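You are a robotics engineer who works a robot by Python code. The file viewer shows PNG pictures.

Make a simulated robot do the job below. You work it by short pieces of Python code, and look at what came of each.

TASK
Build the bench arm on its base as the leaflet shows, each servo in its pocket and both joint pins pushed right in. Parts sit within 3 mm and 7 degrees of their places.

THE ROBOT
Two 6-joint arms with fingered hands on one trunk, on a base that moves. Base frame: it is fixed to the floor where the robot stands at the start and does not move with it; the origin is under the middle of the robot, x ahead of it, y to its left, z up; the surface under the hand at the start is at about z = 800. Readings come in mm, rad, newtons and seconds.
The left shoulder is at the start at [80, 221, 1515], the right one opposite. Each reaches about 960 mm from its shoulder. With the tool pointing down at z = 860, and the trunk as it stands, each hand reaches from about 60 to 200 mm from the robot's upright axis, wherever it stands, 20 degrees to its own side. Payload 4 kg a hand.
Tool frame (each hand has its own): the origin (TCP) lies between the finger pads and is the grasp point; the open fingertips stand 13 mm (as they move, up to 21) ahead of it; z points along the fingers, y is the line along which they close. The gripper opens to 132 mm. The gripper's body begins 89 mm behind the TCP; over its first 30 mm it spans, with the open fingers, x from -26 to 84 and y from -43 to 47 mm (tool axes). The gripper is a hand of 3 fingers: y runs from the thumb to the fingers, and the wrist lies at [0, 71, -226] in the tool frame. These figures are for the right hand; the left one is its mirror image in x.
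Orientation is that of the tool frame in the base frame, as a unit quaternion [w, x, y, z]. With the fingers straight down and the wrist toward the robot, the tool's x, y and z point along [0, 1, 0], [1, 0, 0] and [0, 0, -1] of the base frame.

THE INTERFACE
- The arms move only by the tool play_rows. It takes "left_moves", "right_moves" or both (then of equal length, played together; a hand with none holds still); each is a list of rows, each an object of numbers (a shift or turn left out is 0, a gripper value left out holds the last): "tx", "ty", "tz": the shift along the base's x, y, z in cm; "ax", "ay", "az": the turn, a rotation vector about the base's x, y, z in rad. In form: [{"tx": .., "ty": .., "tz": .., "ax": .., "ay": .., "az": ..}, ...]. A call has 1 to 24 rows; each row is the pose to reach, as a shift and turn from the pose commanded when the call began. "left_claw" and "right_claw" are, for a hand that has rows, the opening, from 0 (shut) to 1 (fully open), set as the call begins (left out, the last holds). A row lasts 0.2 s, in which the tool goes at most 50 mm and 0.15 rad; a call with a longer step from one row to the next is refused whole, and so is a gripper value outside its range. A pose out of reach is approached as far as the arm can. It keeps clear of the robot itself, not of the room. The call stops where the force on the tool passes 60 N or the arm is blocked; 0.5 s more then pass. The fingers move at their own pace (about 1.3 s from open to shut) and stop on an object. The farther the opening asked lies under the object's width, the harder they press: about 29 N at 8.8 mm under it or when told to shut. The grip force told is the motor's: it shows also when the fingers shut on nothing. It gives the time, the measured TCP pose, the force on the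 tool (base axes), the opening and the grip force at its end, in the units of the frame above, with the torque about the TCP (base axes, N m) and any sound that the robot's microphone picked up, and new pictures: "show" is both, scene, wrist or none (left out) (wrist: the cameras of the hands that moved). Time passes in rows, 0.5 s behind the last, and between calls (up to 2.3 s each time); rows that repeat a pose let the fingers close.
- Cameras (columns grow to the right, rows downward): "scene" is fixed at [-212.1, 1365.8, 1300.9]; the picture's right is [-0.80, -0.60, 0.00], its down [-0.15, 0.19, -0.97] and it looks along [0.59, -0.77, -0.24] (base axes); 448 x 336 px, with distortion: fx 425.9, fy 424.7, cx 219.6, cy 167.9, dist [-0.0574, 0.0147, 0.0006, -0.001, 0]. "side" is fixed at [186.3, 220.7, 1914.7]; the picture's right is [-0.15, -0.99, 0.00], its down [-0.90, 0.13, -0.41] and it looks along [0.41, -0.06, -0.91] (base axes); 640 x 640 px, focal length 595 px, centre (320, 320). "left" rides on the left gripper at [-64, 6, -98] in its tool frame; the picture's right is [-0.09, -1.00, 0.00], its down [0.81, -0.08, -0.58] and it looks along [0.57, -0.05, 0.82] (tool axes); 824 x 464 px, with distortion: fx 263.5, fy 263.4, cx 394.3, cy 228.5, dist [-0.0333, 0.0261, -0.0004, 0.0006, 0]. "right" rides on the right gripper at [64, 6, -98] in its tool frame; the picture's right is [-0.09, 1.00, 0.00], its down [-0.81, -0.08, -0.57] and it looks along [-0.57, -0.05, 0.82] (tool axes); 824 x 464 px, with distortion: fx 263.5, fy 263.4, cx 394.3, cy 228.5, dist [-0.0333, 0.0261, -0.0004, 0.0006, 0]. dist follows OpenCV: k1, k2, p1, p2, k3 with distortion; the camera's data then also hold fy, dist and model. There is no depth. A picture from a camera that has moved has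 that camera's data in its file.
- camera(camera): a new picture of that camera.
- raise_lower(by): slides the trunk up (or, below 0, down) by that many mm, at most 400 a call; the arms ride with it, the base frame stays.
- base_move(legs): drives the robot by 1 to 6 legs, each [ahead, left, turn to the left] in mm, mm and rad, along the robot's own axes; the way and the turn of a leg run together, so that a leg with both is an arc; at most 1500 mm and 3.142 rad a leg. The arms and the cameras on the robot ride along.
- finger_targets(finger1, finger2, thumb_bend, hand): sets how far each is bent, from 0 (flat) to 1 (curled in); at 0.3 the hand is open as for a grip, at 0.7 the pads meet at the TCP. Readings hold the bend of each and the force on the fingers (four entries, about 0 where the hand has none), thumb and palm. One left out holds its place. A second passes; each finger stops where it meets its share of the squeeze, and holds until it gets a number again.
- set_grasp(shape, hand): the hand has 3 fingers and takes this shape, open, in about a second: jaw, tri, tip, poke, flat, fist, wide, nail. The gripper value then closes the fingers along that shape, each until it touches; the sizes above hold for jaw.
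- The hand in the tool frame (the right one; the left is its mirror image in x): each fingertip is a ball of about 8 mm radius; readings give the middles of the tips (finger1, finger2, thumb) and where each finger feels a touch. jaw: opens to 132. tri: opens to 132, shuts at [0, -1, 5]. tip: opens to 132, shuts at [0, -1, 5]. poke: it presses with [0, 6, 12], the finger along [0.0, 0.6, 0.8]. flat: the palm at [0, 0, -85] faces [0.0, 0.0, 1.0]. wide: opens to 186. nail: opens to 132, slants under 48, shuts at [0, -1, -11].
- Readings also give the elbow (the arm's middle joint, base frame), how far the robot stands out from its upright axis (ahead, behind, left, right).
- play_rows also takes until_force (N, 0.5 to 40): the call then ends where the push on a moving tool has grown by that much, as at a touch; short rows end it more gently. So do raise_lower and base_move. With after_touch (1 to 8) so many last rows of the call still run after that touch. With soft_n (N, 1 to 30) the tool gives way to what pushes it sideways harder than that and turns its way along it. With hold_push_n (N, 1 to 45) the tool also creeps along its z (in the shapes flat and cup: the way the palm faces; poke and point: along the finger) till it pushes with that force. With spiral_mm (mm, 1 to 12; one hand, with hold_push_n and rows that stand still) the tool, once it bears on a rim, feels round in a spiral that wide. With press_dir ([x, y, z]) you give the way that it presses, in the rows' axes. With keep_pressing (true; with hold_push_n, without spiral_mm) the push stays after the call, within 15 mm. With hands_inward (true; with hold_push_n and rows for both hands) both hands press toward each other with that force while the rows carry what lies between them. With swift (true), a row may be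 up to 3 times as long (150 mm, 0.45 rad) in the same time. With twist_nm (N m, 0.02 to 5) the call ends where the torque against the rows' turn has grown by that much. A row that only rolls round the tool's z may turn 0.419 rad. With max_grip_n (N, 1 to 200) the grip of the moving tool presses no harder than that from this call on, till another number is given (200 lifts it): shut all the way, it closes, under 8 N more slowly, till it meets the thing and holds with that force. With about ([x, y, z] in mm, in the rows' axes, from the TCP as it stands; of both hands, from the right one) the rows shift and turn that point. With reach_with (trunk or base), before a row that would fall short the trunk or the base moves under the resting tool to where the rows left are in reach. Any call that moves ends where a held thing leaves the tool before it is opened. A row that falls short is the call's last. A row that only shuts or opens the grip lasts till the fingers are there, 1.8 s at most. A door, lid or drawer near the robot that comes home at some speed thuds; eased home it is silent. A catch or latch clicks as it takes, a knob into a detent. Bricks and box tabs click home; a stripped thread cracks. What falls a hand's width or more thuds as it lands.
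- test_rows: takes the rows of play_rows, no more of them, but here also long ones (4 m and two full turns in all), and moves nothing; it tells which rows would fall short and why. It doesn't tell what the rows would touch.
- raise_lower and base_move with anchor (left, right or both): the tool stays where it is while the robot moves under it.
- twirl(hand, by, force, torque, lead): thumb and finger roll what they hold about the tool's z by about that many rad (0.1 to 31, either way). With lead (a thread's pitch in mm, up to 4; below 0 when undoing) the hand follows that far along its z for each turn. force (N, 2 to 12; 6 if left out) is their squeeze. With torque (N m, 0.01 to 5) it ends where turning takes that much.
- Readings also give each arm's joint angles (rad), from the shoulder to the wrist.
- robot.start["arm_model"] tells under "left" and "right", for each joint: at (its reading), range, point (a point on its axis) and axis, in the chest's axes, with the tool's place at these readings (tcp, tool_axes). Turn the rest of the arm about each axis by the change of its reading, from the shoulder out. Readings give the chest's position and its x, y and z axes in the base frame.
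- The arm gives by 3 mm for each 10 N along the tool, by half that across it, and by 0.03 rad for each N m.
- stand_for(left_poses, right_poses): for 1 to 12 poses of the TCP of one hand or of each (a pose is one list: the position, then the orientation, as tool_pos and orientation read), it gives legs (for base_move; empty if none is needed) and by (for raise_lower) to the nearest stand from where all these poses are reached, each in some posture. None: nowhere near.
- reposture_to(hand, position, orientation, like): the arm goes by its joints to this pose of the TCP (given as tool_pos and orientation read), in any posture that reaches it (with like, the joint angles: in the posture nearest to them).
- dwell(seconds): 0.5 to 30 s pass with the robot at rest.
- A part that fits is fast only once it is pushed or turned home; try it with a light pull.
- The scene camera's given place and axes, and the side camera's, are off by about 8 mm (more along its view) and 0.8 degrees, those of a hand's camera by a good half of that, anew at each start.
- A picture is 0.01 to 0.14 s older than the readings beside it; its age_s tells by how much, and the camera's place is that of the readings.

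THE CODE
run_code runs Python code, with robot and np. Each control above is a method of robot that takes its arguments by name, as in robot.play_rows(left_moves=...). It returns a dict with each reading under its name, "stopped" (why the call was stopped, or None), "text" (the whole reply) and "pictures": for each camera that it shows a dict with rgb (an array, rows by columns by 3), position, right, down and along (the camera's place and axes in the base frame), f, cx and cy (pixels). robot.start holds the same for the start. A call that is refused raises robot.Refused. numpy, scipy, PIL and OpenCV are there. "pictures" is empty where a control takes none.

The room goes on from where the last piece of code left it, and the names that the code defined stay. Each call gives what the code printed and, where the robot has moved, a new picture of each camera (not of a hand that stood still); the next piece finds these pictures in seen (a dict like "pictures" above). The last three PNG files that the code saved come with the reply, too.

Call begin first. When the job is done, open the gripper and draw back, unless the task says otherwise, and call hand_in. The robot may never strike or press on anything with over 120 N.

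Request:
begin()

```text
The code runs in /workdir/runs/start0.
time: 0.0
left_tool_pos: [386.6, 807.9, 1117.9]
left_orientation: [0.0, 0.707, 0.707, -0.002]
left_wrist_force: [-0.5, 0.8, -0.4]
left_wrist_torque: [0.0, 0.06, 0.02]
left_gripper_width: 131.8
left_gripper_force: 0.0
left_shape: jaw
left_bend: [0.3, 0.3, 0.3]
left_finger forces: [0.0, 0.0, 0.1, 0.1, 0.0, 0.0]
left_fingertips: [[-12.0, 73.9, 5.0], [12.1, 73.4, 5.2], [0.3, -74.7, 4.0]]
left_joint angles: [1.002, 1.101, 0.0, 0.485, -0.616, -1.936, -1.124]
left_elbow: [266.9, 518.7, 1377.4]
right_tool_pos: [657.0, -39.4, 1020.4]
right_orientation: [0.0, 0.707, 0.707, -0.001]
right_wrist_force: [-0.5, -0.7, -0.6]
right_wrist_torque: [-0.03, -0.01, 0.0]
right_gripper_width: 131.8
right_gripper_force: 0.1
right_shape: jaw
right_bend: [0.3, 0.3, 0.3]
right_finger forces: [0.1, 0.0, 0.1, 0.0, 0.1, 0.0]
right_fingertips: [[11.9, 74.2, 5.2], [-12.5, 74.1, 5.5], [-0.4, -74.9, 5.1]]
right_joint angles: [-0.271, 1.051, 0.0, 0.293, 0.192, -2.014, 0.293]
right_elbow: [409.5, -128.7, 1357.6]
trunk travel left (down, up): [-767.0, 73.0]
robot x, y, heading: [-3.4, -1.7, 0.004]
stands out: [791.0, 290.0, 861.0, 306.0]
chest position: [4.6, 4.1, 1514.5]
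chest axes: [[1.0, 0.0, -0.0033], [0.0, 1.0, -0.0023], [0.0033, 0.0023, 1.0]]
at 0 s; pictures: scene, right, left, side
```

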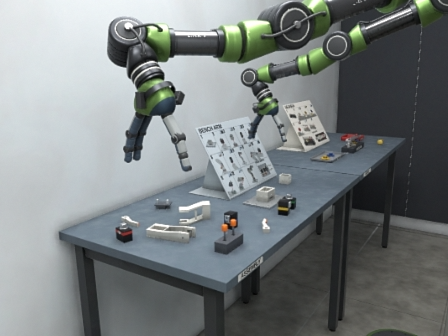

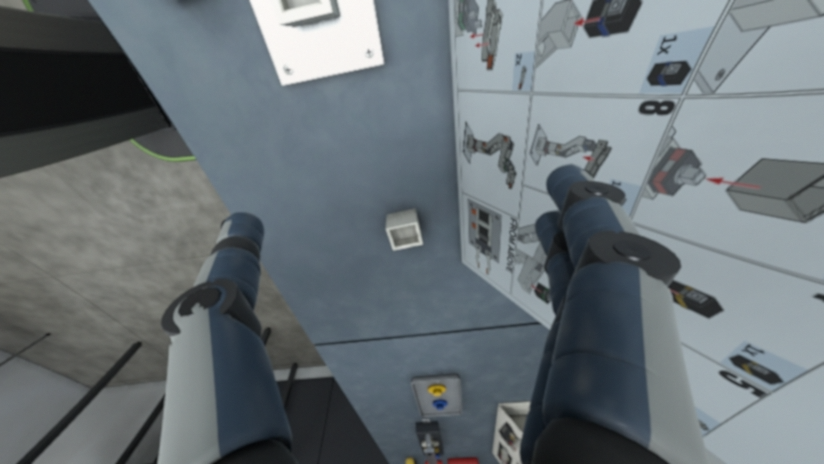

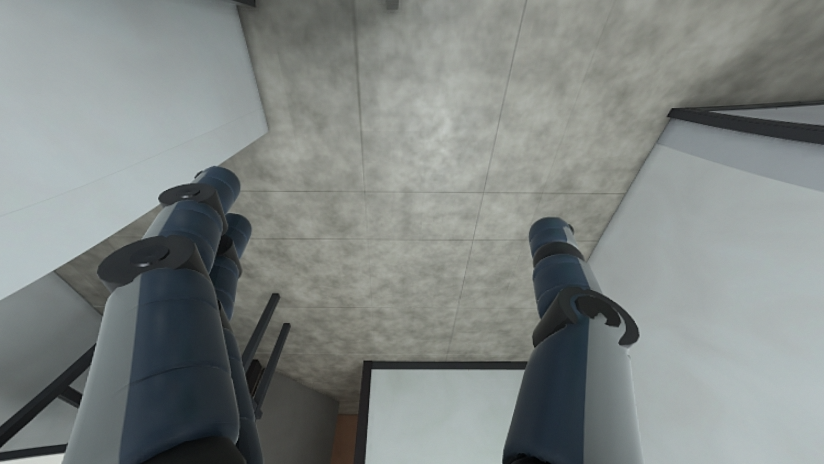

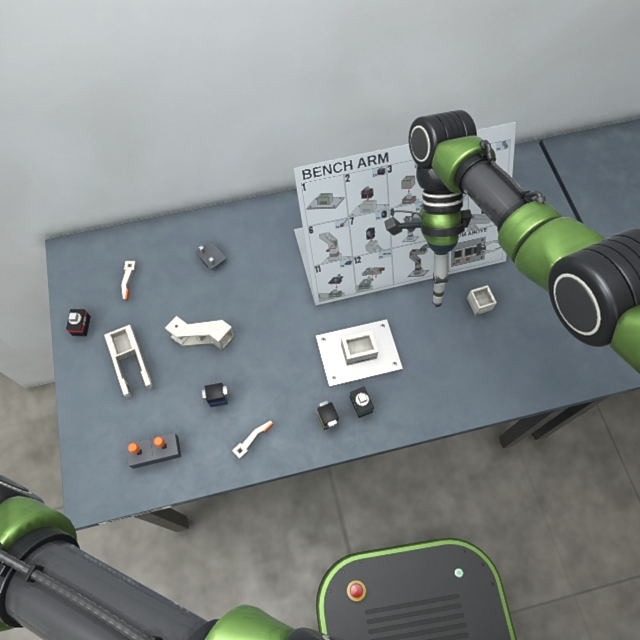

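```python
import numpy as np, cv2, os, json
from PIL import Image
s=robot.start
print(s.keys())
for k,v in s['pictures'].items():
    print(k,{a:(b if a!='rgb' else b.shape) for a,b in v.items()})
print(json.dumps(s['arm_model'],default=str))
print(os.getcwd(), os.listdir('.'))
im=s['pictures']['side']['rgb']
Image.fromarray(im[110:320,280:530]).resize((1250,1050),Image.BICUBIC).save('a.png')
Image.fromarray(im[220:500,40:300]).resize((1040,1120),Image.BICUBIC).save('b.png')
Image.fromarray(im[260:460,280:520]).resize((1200,1000),Image.BICUBIC).save('c.png')
```

```text
dict_keys(['stopped', 'text', 'time', 'left_tool_pos', 'left_orientation', 'left_wrist_force', 'left_wrist_torque', 'left_gripper_width', 'left_gripper_force', 'left_shape', 'left_bend', 'left_finger forces', 'left_fingertips', 'left_joint angles', 'left_elbow', 'right_tool_pos', 'right_orientation', 'right_wrist_force', 'right_wrist_torque', 'right_gripper_width', 'right_gripper_force', 'right_shape', 'right_bend', 'right_finger forces', 'right_fingertips', 'right_joint angles', 'right_elbow', 'trunk travel left (down, up)', 'robot x, y, heading', 'stands out', 'chest position', 'chest axes', 'pictures', 'arm_model'])
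scene {'position': array([-212.1, 1365.8, 1300.9]), 'right': array([-0.7974, -0.6034,  0.    ]), 'down': array([-0.1464,  0.1935, -0.9701]), 'along': array([ 0.5854, -0.7736, -0.2427]), 'f': 425.9, 'cx': 219.6, 'cy': 167.9, 'fy': 424.7, 'dist': array([-0.0574,  0.0147,  0.0006, -0.001 ,  0.    ]), 'model': 'radial', 'age_s': 0.021, 'rgb': (336, 448, 3)}
right {'position': array([ 661.6,   25.3, 1117. ]), 'right': array([ 0.9957, -0.0926, -0.0031]), 'down': array([-0.0739, -0.814 ,  0.576 ]), 'along': array([-0.0559, -0.5734, -0.8174]), 'f': 263.5, 'cx': 394.3, 'cy': 228.5, 'fy': 263.4, 'dist': array([-0.0333,  0.0261, -0.0004,  0.0006,  0.    ]), 'model': 'radial', 'age_s': 0.053, 'rgb': (464, 824, 3)}
left {'position': array([ 394. ,  744.7, 1216. ]), 'right': array([-0.9957, -0.0926,  0.0021]), 'down': array([-0.0746,  0.8151,  0.5745]), 'along': array([-0.0549,  0.5718, -0.8185]), 'f': 263.5, 'cx': 394.3, 'cy': 228.5, 'fy': 263.4, 'dist': array([-0.0333,  0.0261, -0.0004,  0.0006,  0.    ]), 'model': 'radial', 'age_s': 0.041, 'rgb': (464, 824, 3)}
side {'position': array([ 186.3,  220.7, 1914.7]), 'right': array([-0.148, -0.989,  0.   ]), 'down': array([-0.9012,  0.1349, -0.4119]), 'along': array([ 0.4073, -0.061 , -0.9112]), 'f': 594.7, 'cx': 320.0, 'cy': 320.0, 'age_s': 0.032, 'rgb': (640, 640, 3)}
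{"left": {"at": [1.00269, 1.102, 0.0, 0.48485, -0.61697, -1.93557, -1.12434], "range": [[-1.8675, 1.8675], [-1.15192, 2.16421], [0.0, 0.0], [0.03491, 2.56563], [-2.86234, 2.86234], [-2.00713, 2.00713], [-3.00197, 3.00197]], "point": [[74.6, 217.2, 104.5], [75.0, 217.4, 0.9], [129.1, 302.1, -49.6], [264.6, 514.1, -133.4], [324.0, 607.0, -169.2], [449.1, 803.0, -164.6], [404.4, 803.1, -218.5]], "axis": [[-0.0033, -0.0023, 1.0], [0.8429, -0.5381, 0.0016], [0.0, 0.0, 0.0], [0.8429, -0.5381, 0.0016], [-0.5379, -0.8428, -0.0198], [0.6944, -0.4297, -0.5772], [0.6384, -0.0022, 0.7697]], "slides": [false, false, false, false, false, false, false], "tcp": [379.7, 803.6, -390.6], "tool_axes": [[-0.0003, 1.0, 0.0032], [1.0, 0.0003, 0.0058], [0.0058, 0.0032, -1.0]]}, "right": {"at": [-0.2707, 1.04999, 0.0, 0.29409, 0.19199, -2.01498, 0.29234], "range": [[-1.8675, 1.8675], [-1.15192, 2.16421], [0.0, 0.0], [0.03491, 2.56563], [-2.86234, 2.86234], [-2.00713, 2.00713], [-3.00197, 3.00197]], "point": [[74.6, -224.5, 103.5], [75.0, -224.3, -0.1], [169.2, -198.0, -55.7], [407.1, -131.9, -152.5], [501.8, -105.5, -213.7], [720.3, -44.8, -265.1], [675.6, -44.6, -319.0]], "axis": [[0.0033, 0.0023, -1.0], [0.2675, -0.9636, -0.0013], [0.0, 0.0, 0.0], [0.2675, -0.9636, -0.0013], [0.9396, 0.2611, -0.2212], [0.2218, -0.9569, -0.1874], [-0.639, 0.0025, -0.7692]], "slides": [false, false, false, false, false, false, false], "tcp": [650.8, -44.0, -491.1], "tool_axes": [[-0.0001, 1.0, 0.0033], [1.0, 0.0001, 0.0049], [0.0049, 0.0033, -1.0]]}}
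/workdir/runs/start0 ['now.json', '.link', '.new', '.mark', '.shown', 'printed.txt', 'pics']
at 0 s; pictures: a.png, b.png, c.png
```

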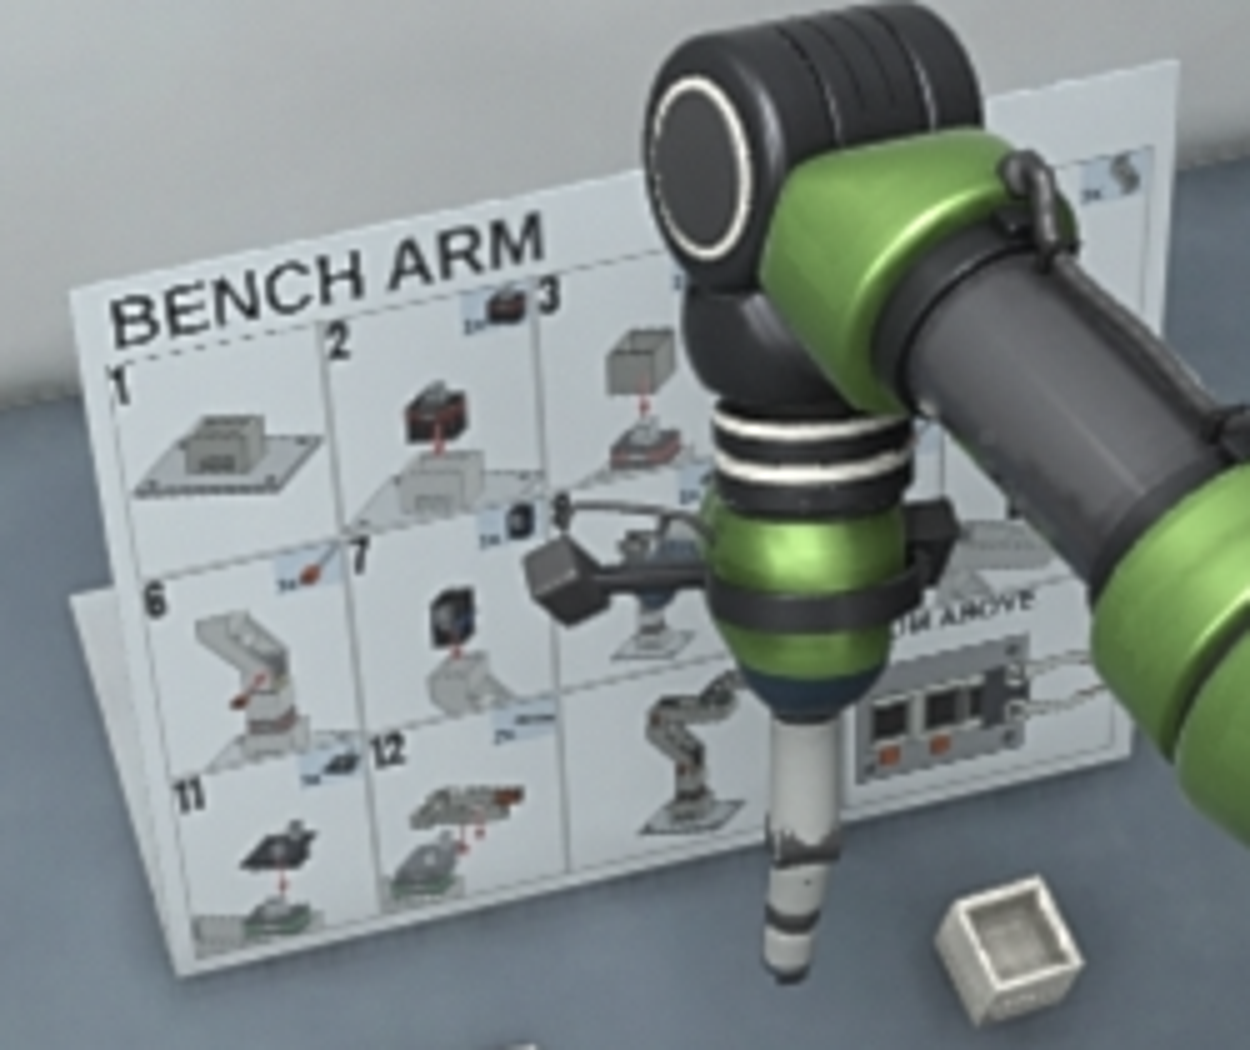

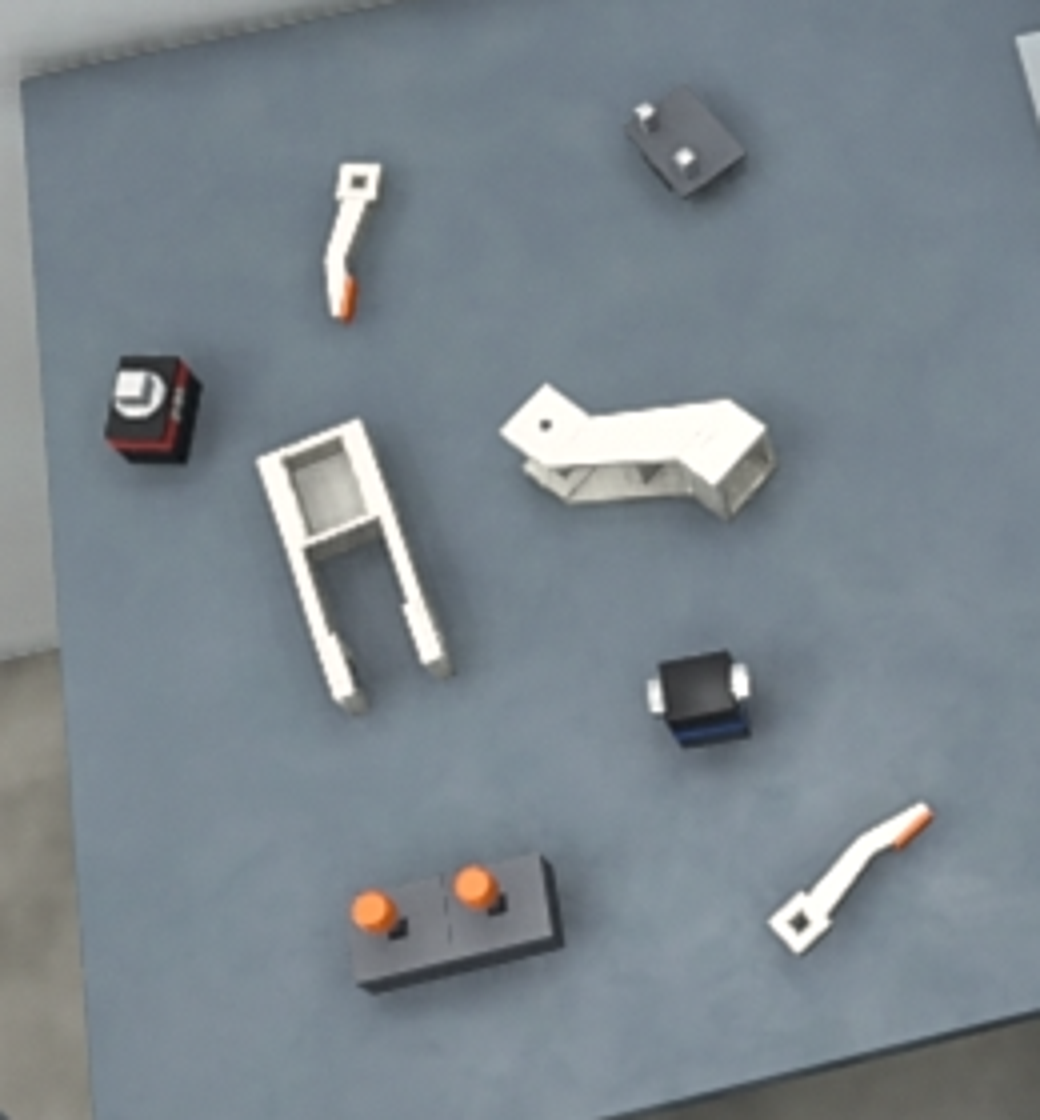

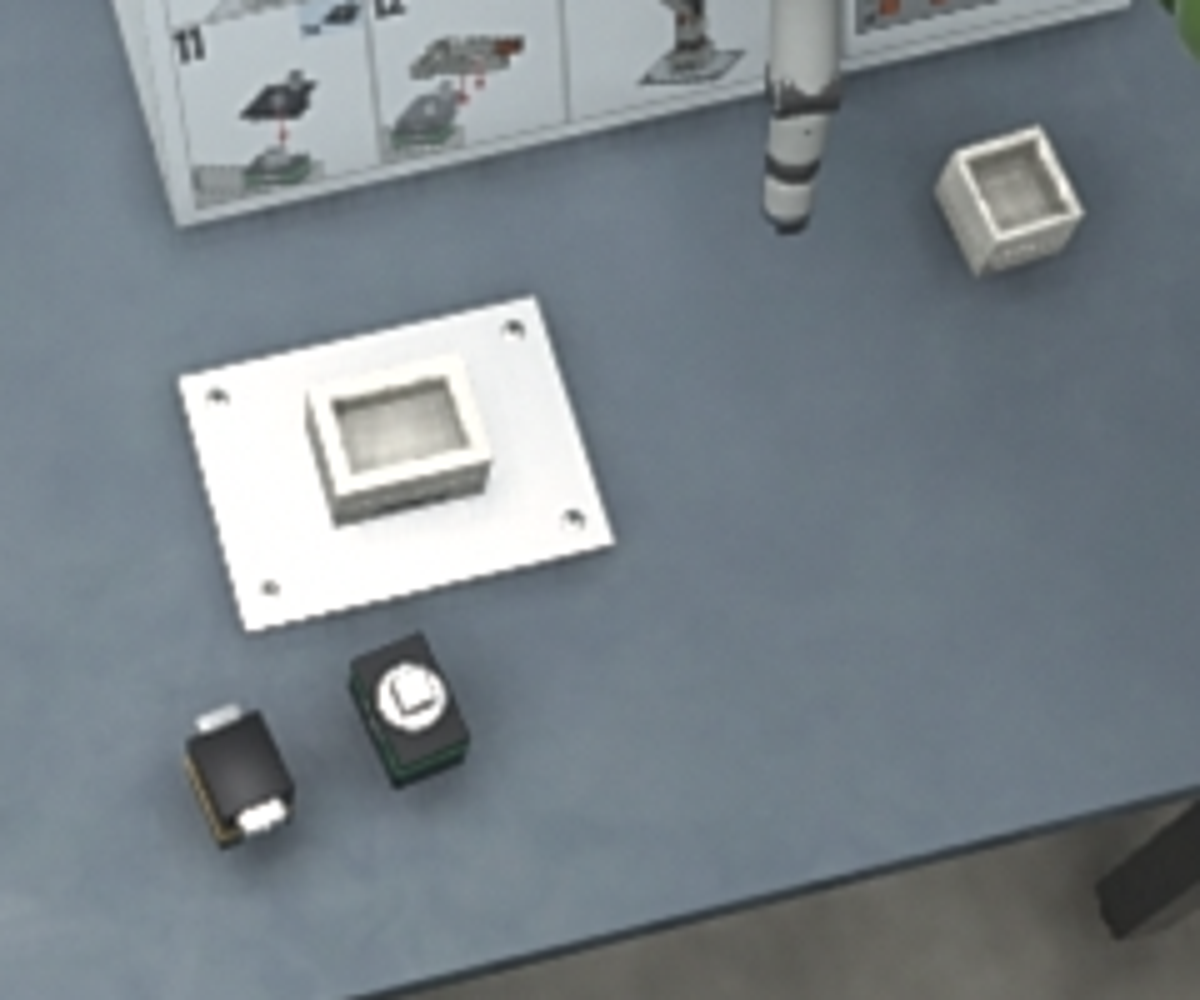

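```python
helper = r'''
import numpy as np, cv2, os, json, pickle
from PIL import Image
from scipy.spatial.transform import Rotation as Rot, Slerp
np.set_printoptions(precision=2,suppress=True,linewidth=160)
def q2R(q): return Rot.from_quat([q[1],q[2],q[3],q[0]]).as_matrix()
def R2q(R):
    q=Rot.from_matrix(R).as_quat(); return [float(q[3]),float(q[0]),float(q[1]),float(q[2])]
def rv(v): return Rot.from_rotvec(np.array(v,float)).as_matrix()
def Rz(d): return rv([0,0,np.radians(d)])
def Rx(d): return rv([np.radians(d),0,0])
def Ry(d): return rv([0,np.radians(d),0])
RD=np.array([[0,1,0],[1,0,0],[0,0,-1.]])
def unit(v): v=np.array(v,float); return v/np.linalg.norm(v)
def Kof(c): return np.array([[c['f'],0,c['cx']],[0,c.get('fy',c['f']),c['cy']],[0,0,1.]])
def Dof(c): return np.array(c.get('dist',np.zeros(5)),float)
def Rc(c):
    M=np.array([c['right'],c['down'],c['along']],float).T
    u,s,vt=np.linalg.svd(M); return u@vt
def ray(c,u,v):
    p=cv2.undistortPoints(np.array([[[u,v]]],float),Kof(c),Dof(c))[0,0]
    return unit(Rc(c)@np.array([p[0],p[1],1]))
def onz(c,u,v,z):
    d=ray(c,u,v); o=np.array(c['position'],float); return o+d*(z-o[2])/d[2]
def onplane(c,u,v,p,n):
    d=ray(c,u,v); o=np.array(c['position'],float); n=np.array(n,float); return o+d*((np.array(p)-o)@n)/(d@n)
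def proj(c,P):
    P=np.array(P,float).reshape(-1,3)
    X=(P-np.array(c['position']))@Rc(c)
    uv,_=cv2.projectPoints(X,np.zeros(3),np.zeros(3),Kof(c),Dof(c))
    return uv.reshape(-1,2)
def tri(obs):
    A=np.zeros((3,3));b=np.zeros(3)
    for c,u,v in obs:
        d=ray(c,u,v);M=np.eye(3)-np.outer(d,d);A+=M;b+=M@np.array(c['position'])
    P=np.linalg.solve(A,b)
    return P,[np.round(proj(c,P)[0]-[u,v],1) for c,u,v in obs]
def crop(c,box,sc,name,grid=0,pts=None,gamma=1):
    im=c['rgb'] if isinstance(c,dict) else c
    x0,y0,x1,y1=[int(b) for b in box]
    x0=max(0,x0);y0=max(0,y0);x1=min(x1,im.shape[1]);y1=min(y1,im.shape[0])
    a=im[y0:y1,x0:x1]
    if gamma!=1: a=(255*(a/255.)**gamma).astype(np.uint8)
    a=cv2.resize(a,None,fx=sc,fy=sc,interpolation=cv2.INTER_CUBIC).copy()
    if grid:
        for x in range((x0//grid+1)*grid,x1,grid):
            X=int((x-x0+.5)*sc);cv2.line(a,(X,0),(X,8),(255,255,0),1);cv2.putText(a,str(x),(X-12,20),0,.4,(255,255,0),1)
            for y in range((y0//grid+1)*grid,y1,grid):
                cv2.circle(a,(X,int((y-y0+.5)*sc)),1,(255,0,255),-1)
        for y in range((y0//grid+1)*grid,y1,grid):
            Y=int((y-y0+.5)*sc);cv2.line(a,(0,Y),(8,Y),(255,255,0),1);cv2.putText(a,str(y),(10,Y+4),0,.4,(255,255,0),1)
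    if pts is not None:
        for u,v in pts: cv2.drawMarker(a,(int((u-x0+.5)*sc),int((v-y0+.5)*sc)),(0,255,0),cv2.MARKER_CROSS,9,1)
    if name: Image.fromarray(a).save(name)
    return a
'''
open('h1.py','w').write(helper); exec(helper)
S=robot.start['pictures']['side']
for n,(u,v,z) in dict(leafBL=(316,305,800),leafBR=(506,260,800),base=(360,346,830),cube=(483,298,835),green=(361,399,830),yellow=(328,412,835),blue=(215,392,835),red=(76,318,830),fore=(128,355,820),upper=(200,330,840),palm=(211,255,810),f1=(128,278,805),f2=(252,440,805),pin1=(134,448,860),pin2=(159,441,860),tFL=(80,526,800),tBL=(46,239,800),tFR=(640,390,800),tBR=(540,141,800)).items(): print(n,onz(S,u,v,z))
sc=robot.start['pictures']['scene']
print(tri([(S,294,167),(sc,197,126)]),tri([(S,515,122),(sc,246,117)]),tri([(S,316,305),(sc,229,199)]),tri([(S,46,239),(sc,59,233)]))
crop(sc,(90,100,330,270),5,'a.png')
```

```text
leafBL [719.7  149.26 800.  ]
leafBR [ 765.6  -271.37  800.  ]
base [604.17  78.75 830.  ]
cube [ 668.44 -185.44  835.  ]
green [497.82  95.78 830.  ]
yellow [480.8  161.54 835.  ]
blue [550.69 366.7  835.  ]
red [747.93 631.2  830.  ]
fore [656.83 532.27 820.  ]
upper [680.31 385.56 840.  ]
palm [866.  355.3 810. ]
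f1 [838.89 533.66 805.  ]
f2 [456.84 309.22 805.  ]
pin1 [460.2  513.27 860.  ]
pin2 [466.18 468.95 860.  ]
tFL [350.14 627.76 800.  ]
tBL [966.18 711.23 800.  ]
tFR [ 443.7  -449.79  800.  ]
tBR [1069.6  -441.16  800.  ]
(array([ 833.46,  156.19, 1076.85]), [array([ 7.5, 10.6]), array([-5. , -3.1])]) (array([ 887.77, -257.69, 1062.47]), [array([6.2, 9.7]), array([-4.1, -1.9])]) (array([695.07, 140.85, 807.47]), [array([5.8, 8.6]), array([-5.2, -2.2])]) (array([946.86, 696.09, 795.27]), [array([7.6, 7.8]), array([-5.9, -4. ])])
at 0 s; pictures: a.png
```

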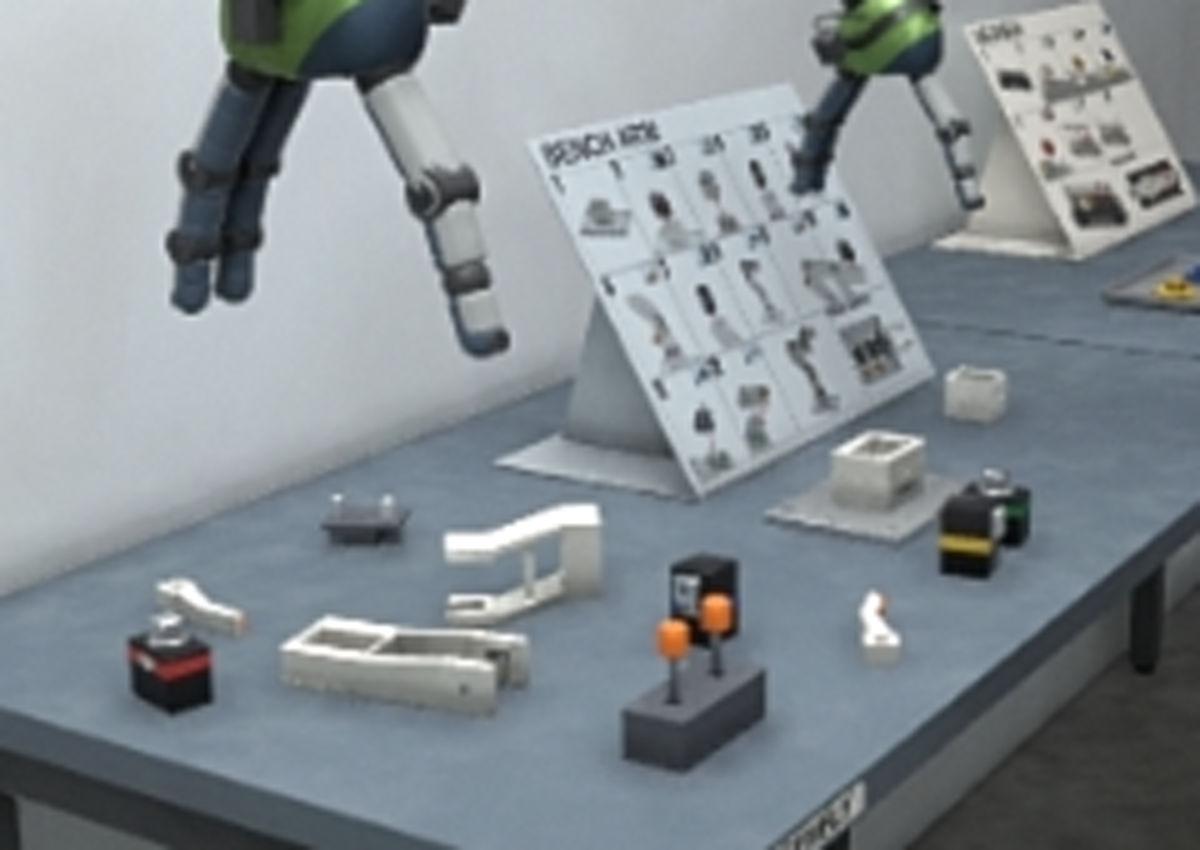

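```python
helper2 = r'''
from scipy.optimize import least_squares
AM=robot.start['arm_model']
ST={'r':robot.start}
def upd(r):
    ST['r']=r
    return r
def pose(h):
    r=ST['r']; return np.array(r[h+'_tool_pos'],float), q2R(r[h+'_orientation'])
def chest():
    r=ST['r']; return np.array(r['chest position'],float), np.array(r['chest axes'],float).T
def fk(h,q,ch=None,pts=False):
    m=AM[h]; R=np.eye(3); t=np.zeros(3); P=[]
    for i in range(7):
        p=np.array(m['point'][i]); P.append(R@p+t)
        if i==2: continue
        Ri=rv(np.array(m['axis'][i])*(q[i]-m['at'][i]))
        t=t+R@(p-Ri@p); R=R@Ri
    cp,cR=ch if ch is not None else chest()
    pos=cp+cR@(R@np.array(m['tcp'])+t); RR=cR@R@np.array(m['tool_axes']).T
    if pts: return pos,RR,[cp+cR@p for p in P]
    return pos,RR
IDX=[0,1,3,4,5,6]
def ik(h,p,R,q0=None,ch=None):
    m=AM[h]; rg=np.array(m['range'])[IDX]
    if q0 is None: q0=ST['r'][h+'_joint angles']
    x0=np.clip(np.array(q0,float)[IDX],rg[:,0]+1e-4,rg[:,1]-1e-4)
    def f(x):
        q=np.zeros(7);q[IDX]=x;a,B=fk(h,q,ch)
        return np.r_[a-p,200*Rot.from_matrix(B@R.T).as_rotvec()]
    s=least_squares(f,x0,bounds=(rg[:,0],rg[:,1]),xtol=1e-5,ftol=1e-6,max_nfev=60)
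    q=np.zeros(7);q[IDX]=s.x
    return q,float(np.linalg.norm(s.fun)),float(np.min(np.minimum(s.x-rg[:,0],rg[:,1]-s.x)))
def ikall(h,p,R,ch=None):
    out=[]
    for j4 in (-2,-.7,.7,2):
        for j5 in (-1,1):
            for j6 in (-2,0,2):
                q,e,mg=ik(h,p,R,[0,.6,0,1.2,j4,j5,j6],ch)
                if e<1 and not any(np.abs(q-o[0]).max()<.05 for o in out): out.append((q,round(mg,2)))
    return out
def brief(r,h=None):
    hs=[h] if h else ['left','right']
    s='t=%.1f stop=%s'%(r['time'],r['stopped'])
    for k in hs:
        s+=' | %s p=%s F=%s T=%s w=%s g=%s'%(k[0],r[k+'_tool_pos'],r[k+'_wrist_force'],r[k+'_wrist_torque'],r[k+'_gripper_width'],r[k+'_gripper_force'])
    for k in r:
        if 'sound' in k or 'heard' in k or 'spiral' in k: s+=' %s=%s'%(k,r[k])
    print(s)
def mkrow(d,w):
    return dict(tx=float(d[0]/10),ty=float(d[1]/10),tz=float(d[2]/10),ax=float(w[0]),ay=float(w[1]),az=float(w[2]))
def pathcheck(h,p,R,n=8,p0=None,R0=None,q=None):
    if p0 is None: p0,R0=pose(h)
    w=Rot.from_matrix(R@R0.T).as_rotvec(); out=[]
    for i in range(1,n+1):
        q,e,mg=ik(h,p0+(np.array(p)-p0)*i/n,rv(w*i/n)@R0,q); out.append((q,e,mg))
    return out
def goto(h,p=None,R=None,step=30,astep=.1,claw=None,hold=0,quiet=False,check=True,**kw):
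    p0,R0=pose(h)
    p=p0 if p is None else np.array(p,float); R=R0 if R is None else R
    d=p-p0; w=Rot.from_matrix(R@R0.T).as_rotvec()
    if check and (np.linalg.norm(d)>40 or np.linalg.norm(w)>.2):
        pc=pathcheck(h,p,R)
        if max(e for _,e,_ in pc)>6:
            for a in pc: print(a)
            raise Exception('path unreachable')
    n=max(1,int(np.ceil(max(np.linalg.norm(d)/step,np.linalg.norm(w)/astep))))
    done=0
    while done<n:
        k=min(24-hold,n-done)
        rows=[mkrow(d*(i+1)/n,w*(i+1)/n) for i in range(k)]
        done+=k
        if done>=n: rows+= [rows[-1]]*hold
        a={h+'_moves':rows}; a.update(kw)
        if claw is not None: a[h+'_claw']=claw
        r=upd(robot.play_rows(**a))
        if r['stopped']: break
    if not quiet or r['stopped']: brief(r,h)
    return r
def rel(h,d=(0,0,0),w=(0,0,0),step=30,astep=.1,claw=None,hold=0,quiet=False,**kw):
    d=np.array(d,float);w=np.array(w,float)
    n=max(1,int(np.ceil(max(np.linalg.norm(d)/step,np.linalg.norm(w)/astep))))
    assert n+hold<=24
    rows=[mkrow(d*(i+1)/n,w*(i+1)/n) for i in range(n)]; rows+=[rows[-1]]*hold
    a={h+'_moves':rows}; a.update(kw)
    if claw is not None: a[h+'_claw']=claw
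    r=upd(robot.play_rows(**a))
    if not quiet or r['stopped']: brief(r,h)
    return r
PICS={}
def snap(cam,name=None):
    r=robot.camera(camera=cam); c=dict(r['pictures'][cam])
    if cam in('left','right'):
        c['tp'],c['tR']=pose(cam); c['tips']=ST['r'][cam+'_fingertips']
    c['cam']=cam
    if name:
        PICS[name]=c
        os.makedirs('kept',exist_ok=True); pickle.dump(c,open('kept/'+name+'.pkl','wb'))
    return c
CAMT={}
for h in('left','right'):
    c=robot.start['pictures'][h]; p=np.array(robot.start[h+'_tool_pos']); R=q2R(robot.start[h+'_orientation'])
    CAMT[h]=(R.T@(np.array(c['position'])-p),R.T@Rc(c))
def campose(h,cpos,along,right):
    a=unit(along); r=np.array(right,float); r=unit(r-a*(r@a)); d=np.cross(a,r)
    Rw=np.array([r,d,a]).T; R=Rw@CAMT[h][1].T
    return np.array(cpos)-R@CAMT[h][0],R
'''
open('h2.py','w').write(helper2); exec(helper2)
print(CAMT)
print(fk('right',ST['r']['right_joint angles']),pose('right'))
LBL=np.array([712,147,805.]);LU=unit([.109,-.994,0]);LV=unit([.43*.994,.43*.109,.9]);LN=np.cross(LU,LV);print(LN)
ctr=LBL+LU*210+LV*150
for dz in (0,-150,-300):
    ch=(chest()[0]+[0,0,dz],chest()[1])
    p,R=campose('right',ctr+LN*280,-LN,LU); print(dz,p,ikall('right',p,R,ch))
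    for yaw in (0,90,180,-90):
        print('  down',yaw,ikall('right',np.array([604,79,860.]),Rz(yaw)@RD,ch))
```

```text
{'left': (array([-63.48,   7.12, -97.94]), array([[-0.09,  0.81,  0.57],
       [-1.  , -0.08, -0.05],
       [ 0.  , -0.58,  0.82]])), 'right': (array([ 64.56,   4.46, -96.7 ]), array([[-0.09, -0.81, -0.57],
       [ 1.  , -0.07, -0.05],
       [ 0.  , -0.57,  0.82]]))}
(array([ 654.06,  -40.82, 1021.62]), array([[ 0.,  1.,  0.],
       [ 1., -0.,  0.],
       [ 0.,  0., -1.]])) (array([ 657. ,  -39.4, 1020.4]), array([[-0.,  1., -0.],
       [ 1., -0., -0.],
       [-0., -0., -1.]]))
[-0.9  -0.1   0.43]
0 [ 653.67  -72.38 1013.29] [(array([-0.15,  0.06,  0.  ,  1.14, -1.04,  0.78,  2.33]), 0.67), (array([-0.15,  0.06,  0.  ,  1.14,  2.1 , -0.78, -0.81]), 0.77)]
  down 0 []
  down 90 []
  down 180 [(array([-0.58,  0.53,  0.  ,  0.78, -0.53, -0.77, -2.27]), 0.73), (array([-0.58,  0.53,  0.  ,  0.78,  2.61,  0.77,  0.87]), 0.25)]
  down -90 [(array([-0.41,  0.7 ,  0.  ,  0.47, -2.37,  1.01, -1.53]), 0.43), (array([-0.41,  0.7 ,  0.  ,  0.47,  0.77, -1.01,  1.61]), 0.43)]
-150 [ 653.67  -72.38 1013.29] [(array([-0.15, -0.05,  0.  ,  1.71,  1.56, -0.65, -0.11]), 0.85)]
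  down 0 [(array([-0.47,  1.07,  0.  ,  0.21,  0.31, -1.91,  0.47]), 0.1), (array([-0.47,  1.07,  0.  ,  0.21, -2.83,  1.91, -2.67]), 0.03)]
  down 90 [(array([-0.61,  0.83,  0.  ,  0.7 , -0.59, -1.91, -1.05]), 0.09), (array([-0.61,  0.83,  0.  ,  0.7 ,  2.55,  1.91,  2.09]), 0.09)]
  down 180 [(array([-0.58,  0.46,  0.  ,  1.33, -0.39, -1.21, -2.53]), 0.47), (array([-0.58,  0.46,  0.  ,  1.33,  2.75,  1.21,  0.61]), 0.11)]
  down -90 [(array([-0.41,  0.55,  0.  ,  1.19, -2.51,  1.45, -1.14]), 0.36), (array([-0.41,  0.55,  0.  ,  1.19,  0.64, -1.45,  2.  ]), 0.56)]
-300 [ 653.67  -72.38 1013.29] [(array([-0.15,  0.03,  0.  ,  2.07, -2.08,  0.77, -2.6 ]), 0.4), (array([-0.15,  0.03,  0.  ,  2.07,  1.06, -0.77,  0.54]), 0.49)]
  down 0 []
  down 90 []
  down 180 [(array([-0.58,  0.59,  0.  ,  1.58, -0.36, -1.56, -2.67]), 0.33), (array([-0.58,  0.59,  0.  ,  1.58,  2.78,  1.56,  0.47]), 0.08)]
  down -90 [(array([-0.41,  0.66,  0.  ,  1.45, -2.5 ,  1.75, -0.92]), 0.26), (array([-0.41,  0.66,  0.  ,  1.45,  0.64, -1.75,  2.22]), 0.26)]
at 0 s; pictures: none, as the robot has not moved
```

```python
p,R=campose('right',ctr+LN*330+[0,0,30],-LN,LU);print(p)
p1=np.array([560,-80,1130.])
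for a in pathcheck('right',p1,R,12): print(a)
```

```text
[ 608.82  -77.3  1064.85]
(array([-0.24,  1.  ,  0.  ,  0.39,  0.29, -2.01,  0.32]), 24.378045899084096, 2.8377300509419e-13)
(array([-0.2 ,  0.57,  0.  ,  1.18,  0.44, -2.01,  0.47]), 36.53636320830492, 4.440892098500626e-16)
(array([-0.17,  0.45,  0.  ,  1.42,  0.54, -2.01,  0.51]), 19.753436561586778, 8.881784197001252e-15)
(array([-0.13,  0.37,  0.  ,  1.56,  0.62, -2.  ,  0.54]), 8.177405262102221e-10, 0.005464117024286619)
(array([-0.09,  0.26,  0.  ,  1.7 ,  0.7 , -1.87,  0.54]), 4.3591995246892975e-11, 0.1322637928025716)
(array([-0.07,  0.15,  0.  ,  1.8 ,  0.77, -1.72,  0.53]), 3.4686514927144235e-11, 0.2827316446271244)
(array([-0.05,  0.04,  0.  ,  1.87,  0.84, -1.55,  0.49]), 2.058397874177383e-11, 0.45300361634309394)
(array([-0.04, -0.06,  0.  ,  1.92,  0.92, -1.37,  0.42]), 3.565673252638812e-11, 0.6386254157925382)
(array([-0.04, -0.14,  0.  ,  1.93,  1.03, -1.17,  0.33]), 1.2844410355515613e-09, 0.6325527444163819)
(array([-0.07, -0.21,  0.  ,  1.92,  1.18, -0.98,  0.19]), 3.936188946314546e-13, 0.6425165037453979)
(array([-0.11, -0.26,  0.  ,  1.89,  1.39, -0.79, -0.  ]), 6.212462911529089e-13, 0.6749339626157942)
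(array([-0.17, -0.29,  0.  ,  1.84,  1.72, -0.64, -0.31]), 1.0620741972983667e-10, 0.7259577402788939)
at 0 s; pictures: none, as the robot has not moved
```

```python
helper3=r'''
def jpath(h,q1,n=None):
    q0=np.array(ST['r'][h+'_joint angles'],float); q1=np.array(q1,float)
    N=200; L=[fk(h,q0+(q1-q0)*i/N) for i in range(N+1)]
    return L
def gojoint(h,q1,step=35,astep=.11,dry=False,claw=None,end=None,**kw):
    L=jpath(h,q1); p0,R0=pose(h)
    off0=p0-L[0][0]; dR0=Rot.from_matrix(R0@L[0][1].T).as_rotvec()
    off1=off0 if end is None else np.array(end[0])-L[-1][0]
    dR1=dR0 if end is None else Rot.from_matrix(end[1]@L[-1][1].T).as_rotvec()
    N=len(L)-1
    L=[(p+off0+(off1-off0)*i/N,rv(dR0+(dR1-dR0)*i/N)@R) for i,(p,R) in enumerate(L)]
    W=[];last=L[0]
    for i,(p,R) in enumerate(L[1:]):
        if np.linalg.norm(p-last[0])>step or np.linalg.norm(Rot.from_matrix(R@last[1].T).as_rotvec())>astep or i==N-1:
            W.append((p,R));last=(p,R)
    if dry:
        for p,R in W[::2]+[W[-1]]: print(p,'z',R[:,2],'y',R[:,1])
        return
    return playposes(h,W,claw=claw,**kw)
def playposes(h,W,claw=None,quiet=False,**kw):
    pb,Rb=pose(h)
    for k in range(0,len(W),20):
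        rows=[mkrow(p-pb,Rot.from_matrix(R@Rb.T).as_rotvec()) for p,R in W[k:k+20]]
        a={h+'_moves':rows};a.update(kw)
        if claw is not None: a[h+'_claw']=claw
        r=upd(robot.play_rows(**a)); pb,Rb=W[k:k+20][-1]
        if r['stopped']: break
    if not quiet or r['stopped']: brief(r,h)
    return r
'''
open('h3.py','w').write(helper3); exec(helper3)
q1,e,mg=ik('right',p1,R,[-0.17,-0.29,0,1.84,1.72,-0.64,-0.31]);print(q1,e)
gojoint('right',q1,dry=True)
```

```text
[-0.17 -0.29  0.    1.84  1.72 -0.64 -0.31] 3.311807549566025e-13
[ 661.03  -21.82 1000.72] z [ 0.05  0.09 -0.99] y [ 1.   -0.01  0.05]
[668.37  14.35 968.77] z [ 0.17  0.29 -0.94] y [ 0.98 -0.07  0.16]
[673.03  43.86 952.75] z [ 0.31  0.45 -0.84] y [ 0.95 -0.17  0.26]
[674.37  64.   951.41] z [ 0.44  0.57 -0.7 ] y [ 0.9  -0.28  0.34]
[671.66  72.82 962.72] z [ 0.57  0.63 -0.53] y [ 0.82 -0.42  0.38]
[664.23  69.34 984.02] z [ 0.69  0.63 -0.36] y [ 0.73 -0.56  0.4 ]
[ 650.01   51.37 1015.49] z [ 0.8   0.58 -0.18] y [ 0.6  -0.71  0.37]
[ 629.1    19.99 1051.59] z [ 0.89  0.46 -0.02] y [ 0.45 -0.84  0.31]
[ 600.17  -24.29 1090.44] z [0.95 0.3  0.1 ] y [ 0.28 -0.94  0.21]
[ 564.62  -76.22 1127.27] z [0.98 0.11 0.16] y [ 0.1  -0.99  0.1 ]
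[ 562.94  -78.58 1128.78] z [0.98 0.11 0.16] y [ 0.09 -0.99  0.09]
at 0 s; pictures: none, as the robot has not moved
```

```python
gojoint('right',q1,end=(p1,R))
print(ST['r']['right_joint angles'],ST['r']['chest position'])
goto('right',p,R)
c=snap('right','leaf0')
crop(c,(180,80,620,400),3,'a.png')
crop(snap('side','side1'),(280,110,530,320),5,'b.png');
```

```text
t=5.3 stop=None | r p=[557.0, -82.1, 1130.1] F=[0.2, 0.0, 0.2] T=[-0.03, -0.03, 0.0] w=131.8 g=0.0
[-0.159, -0.307, 0.0, 1.857, 1.714, -0.653, -0.309] [3.0, 3.4, 1515.4]
t=6.5 stop=None | r p=[607.6, -75.9, 1066.3] F=[0.0, -0.4, 0.3] T=[0.02, 0.02, 0.02] w=131.8 g=0.0
at 7 s; pictures: scene, right, side, a.png, b.png
```

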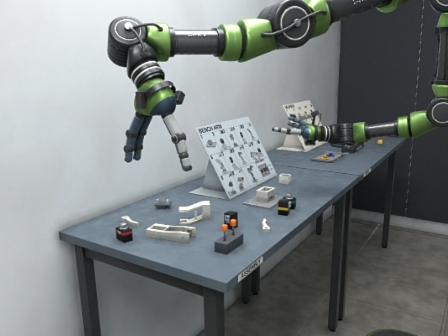

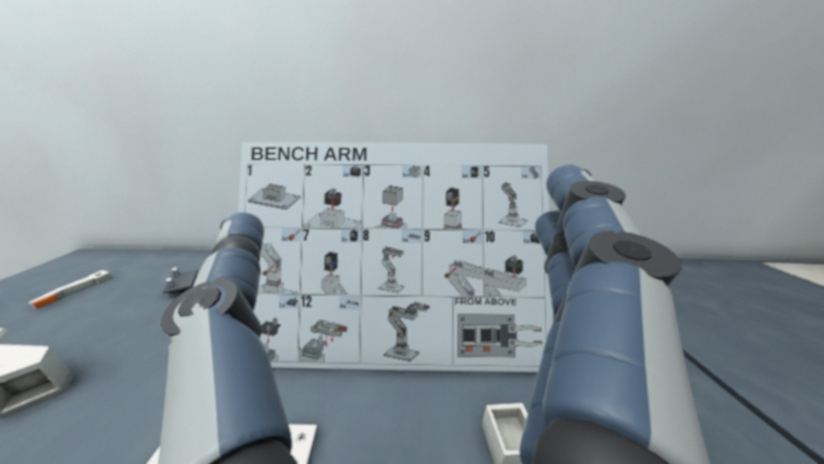

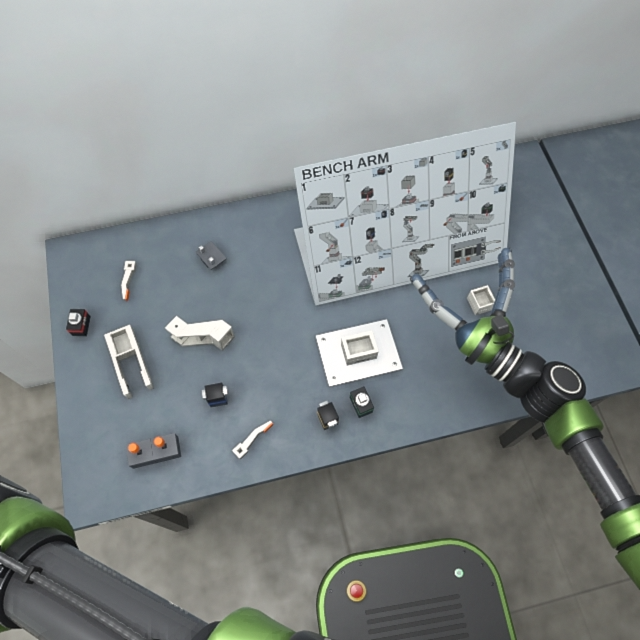

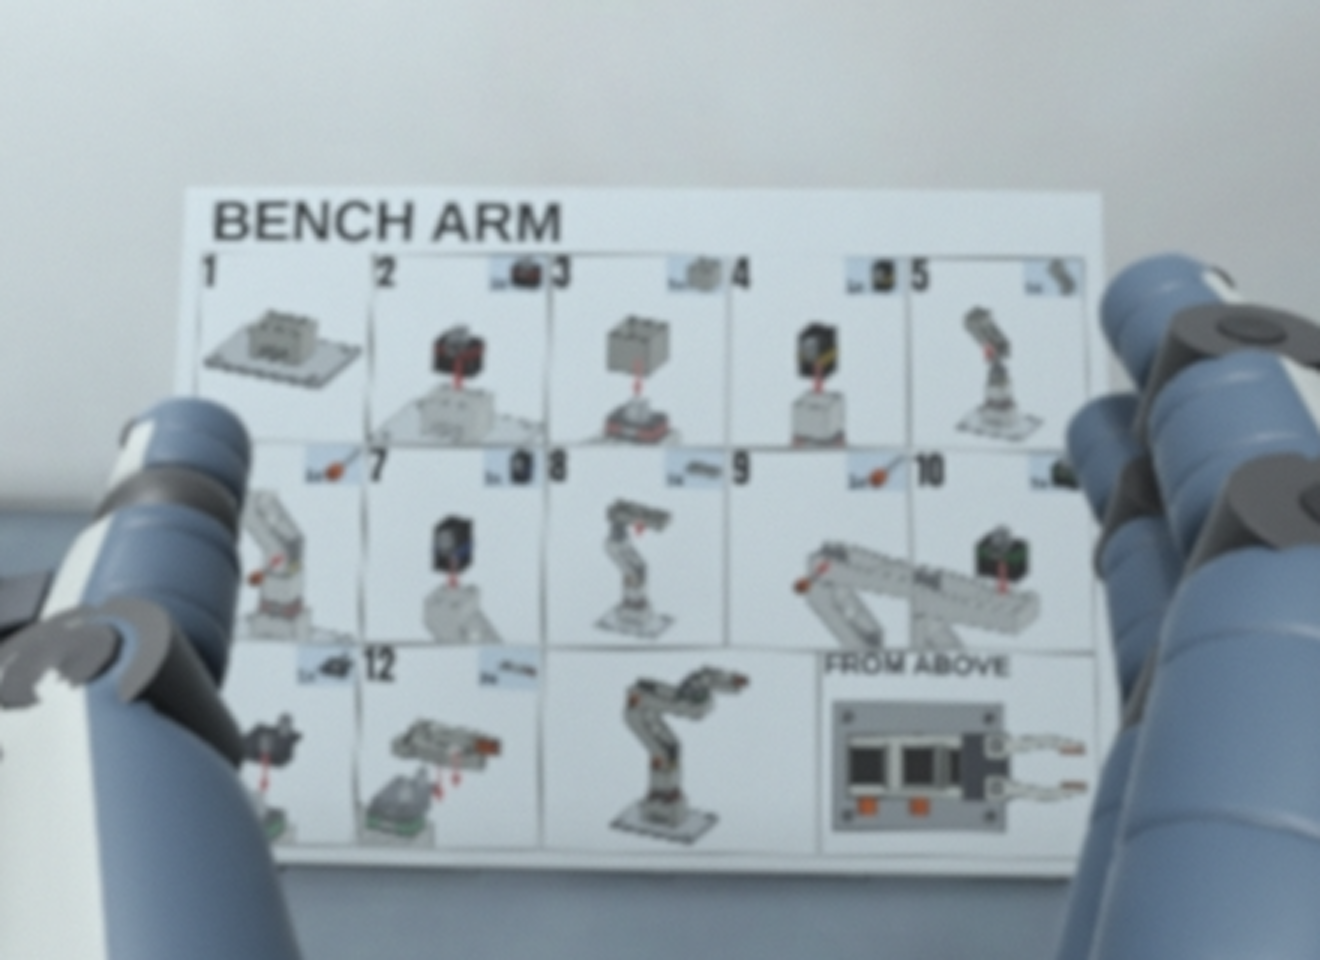

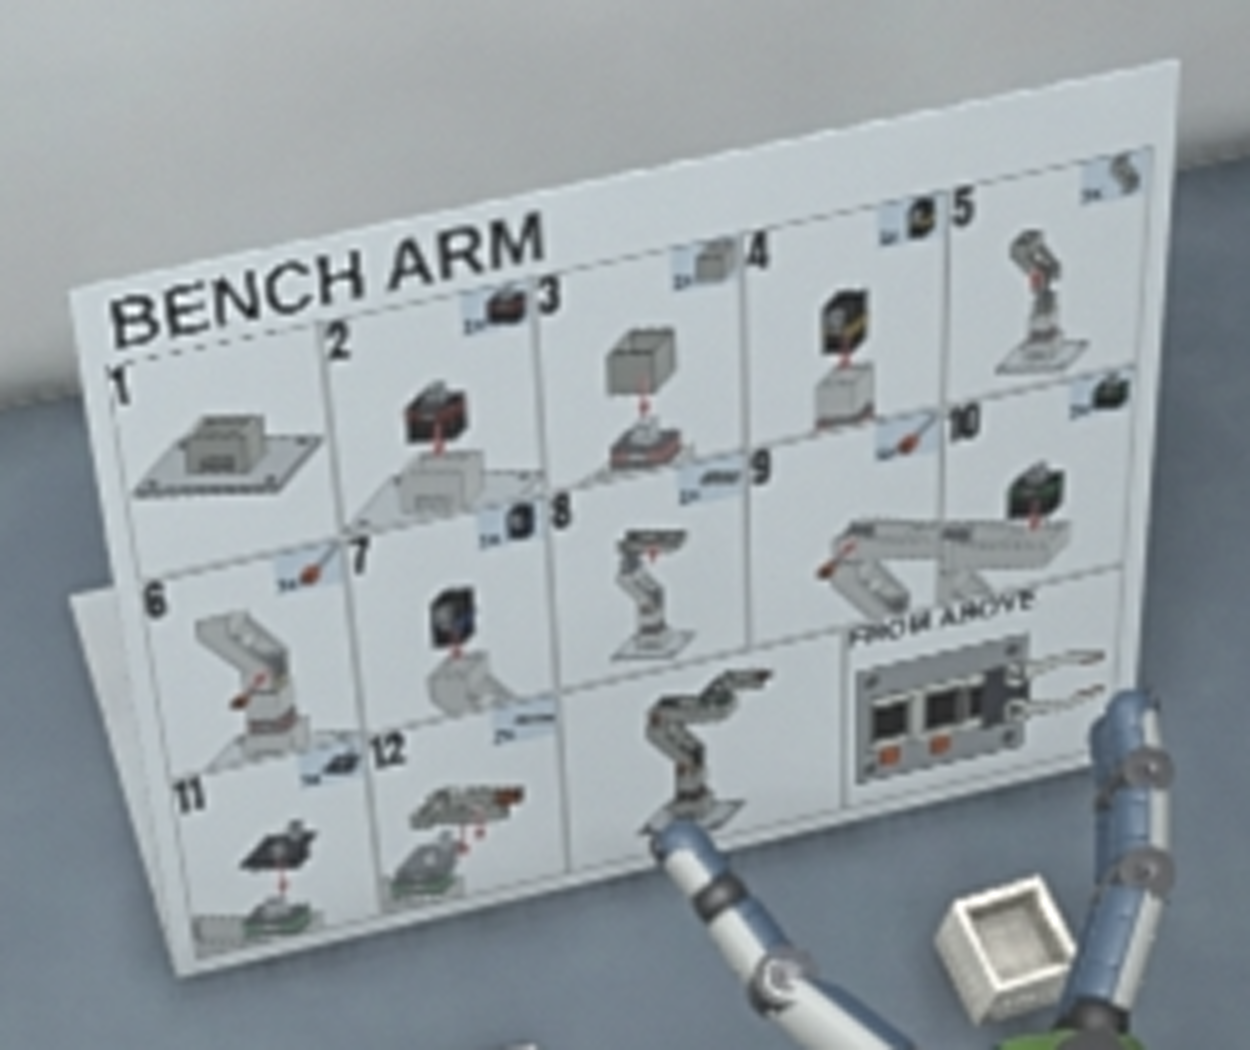

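```python
p,R=campose('right',LBL+LU*100+LV*190+LN*230,-LN,LU);print(p)
goto('right',p,R)
c=snap('right','leaf1')
crop(c,(240,80,570,400),3.5,'a.png',grid=20)
crop(PICS['leaf0'],(220,120,570,400),3.5,'b.png',grid=20);
```

```text
[ 703.67   43.76 1027.83]
t=8.3 stop=None | r p=[704.1, 42.2, 1027.8] F=[0.1, -0.4, 0.7] T=[0.0, 0.03, 0.01] w=131.8 g=0.0
at 8 s; pictures: scene, right, side, a.png, b.png
```

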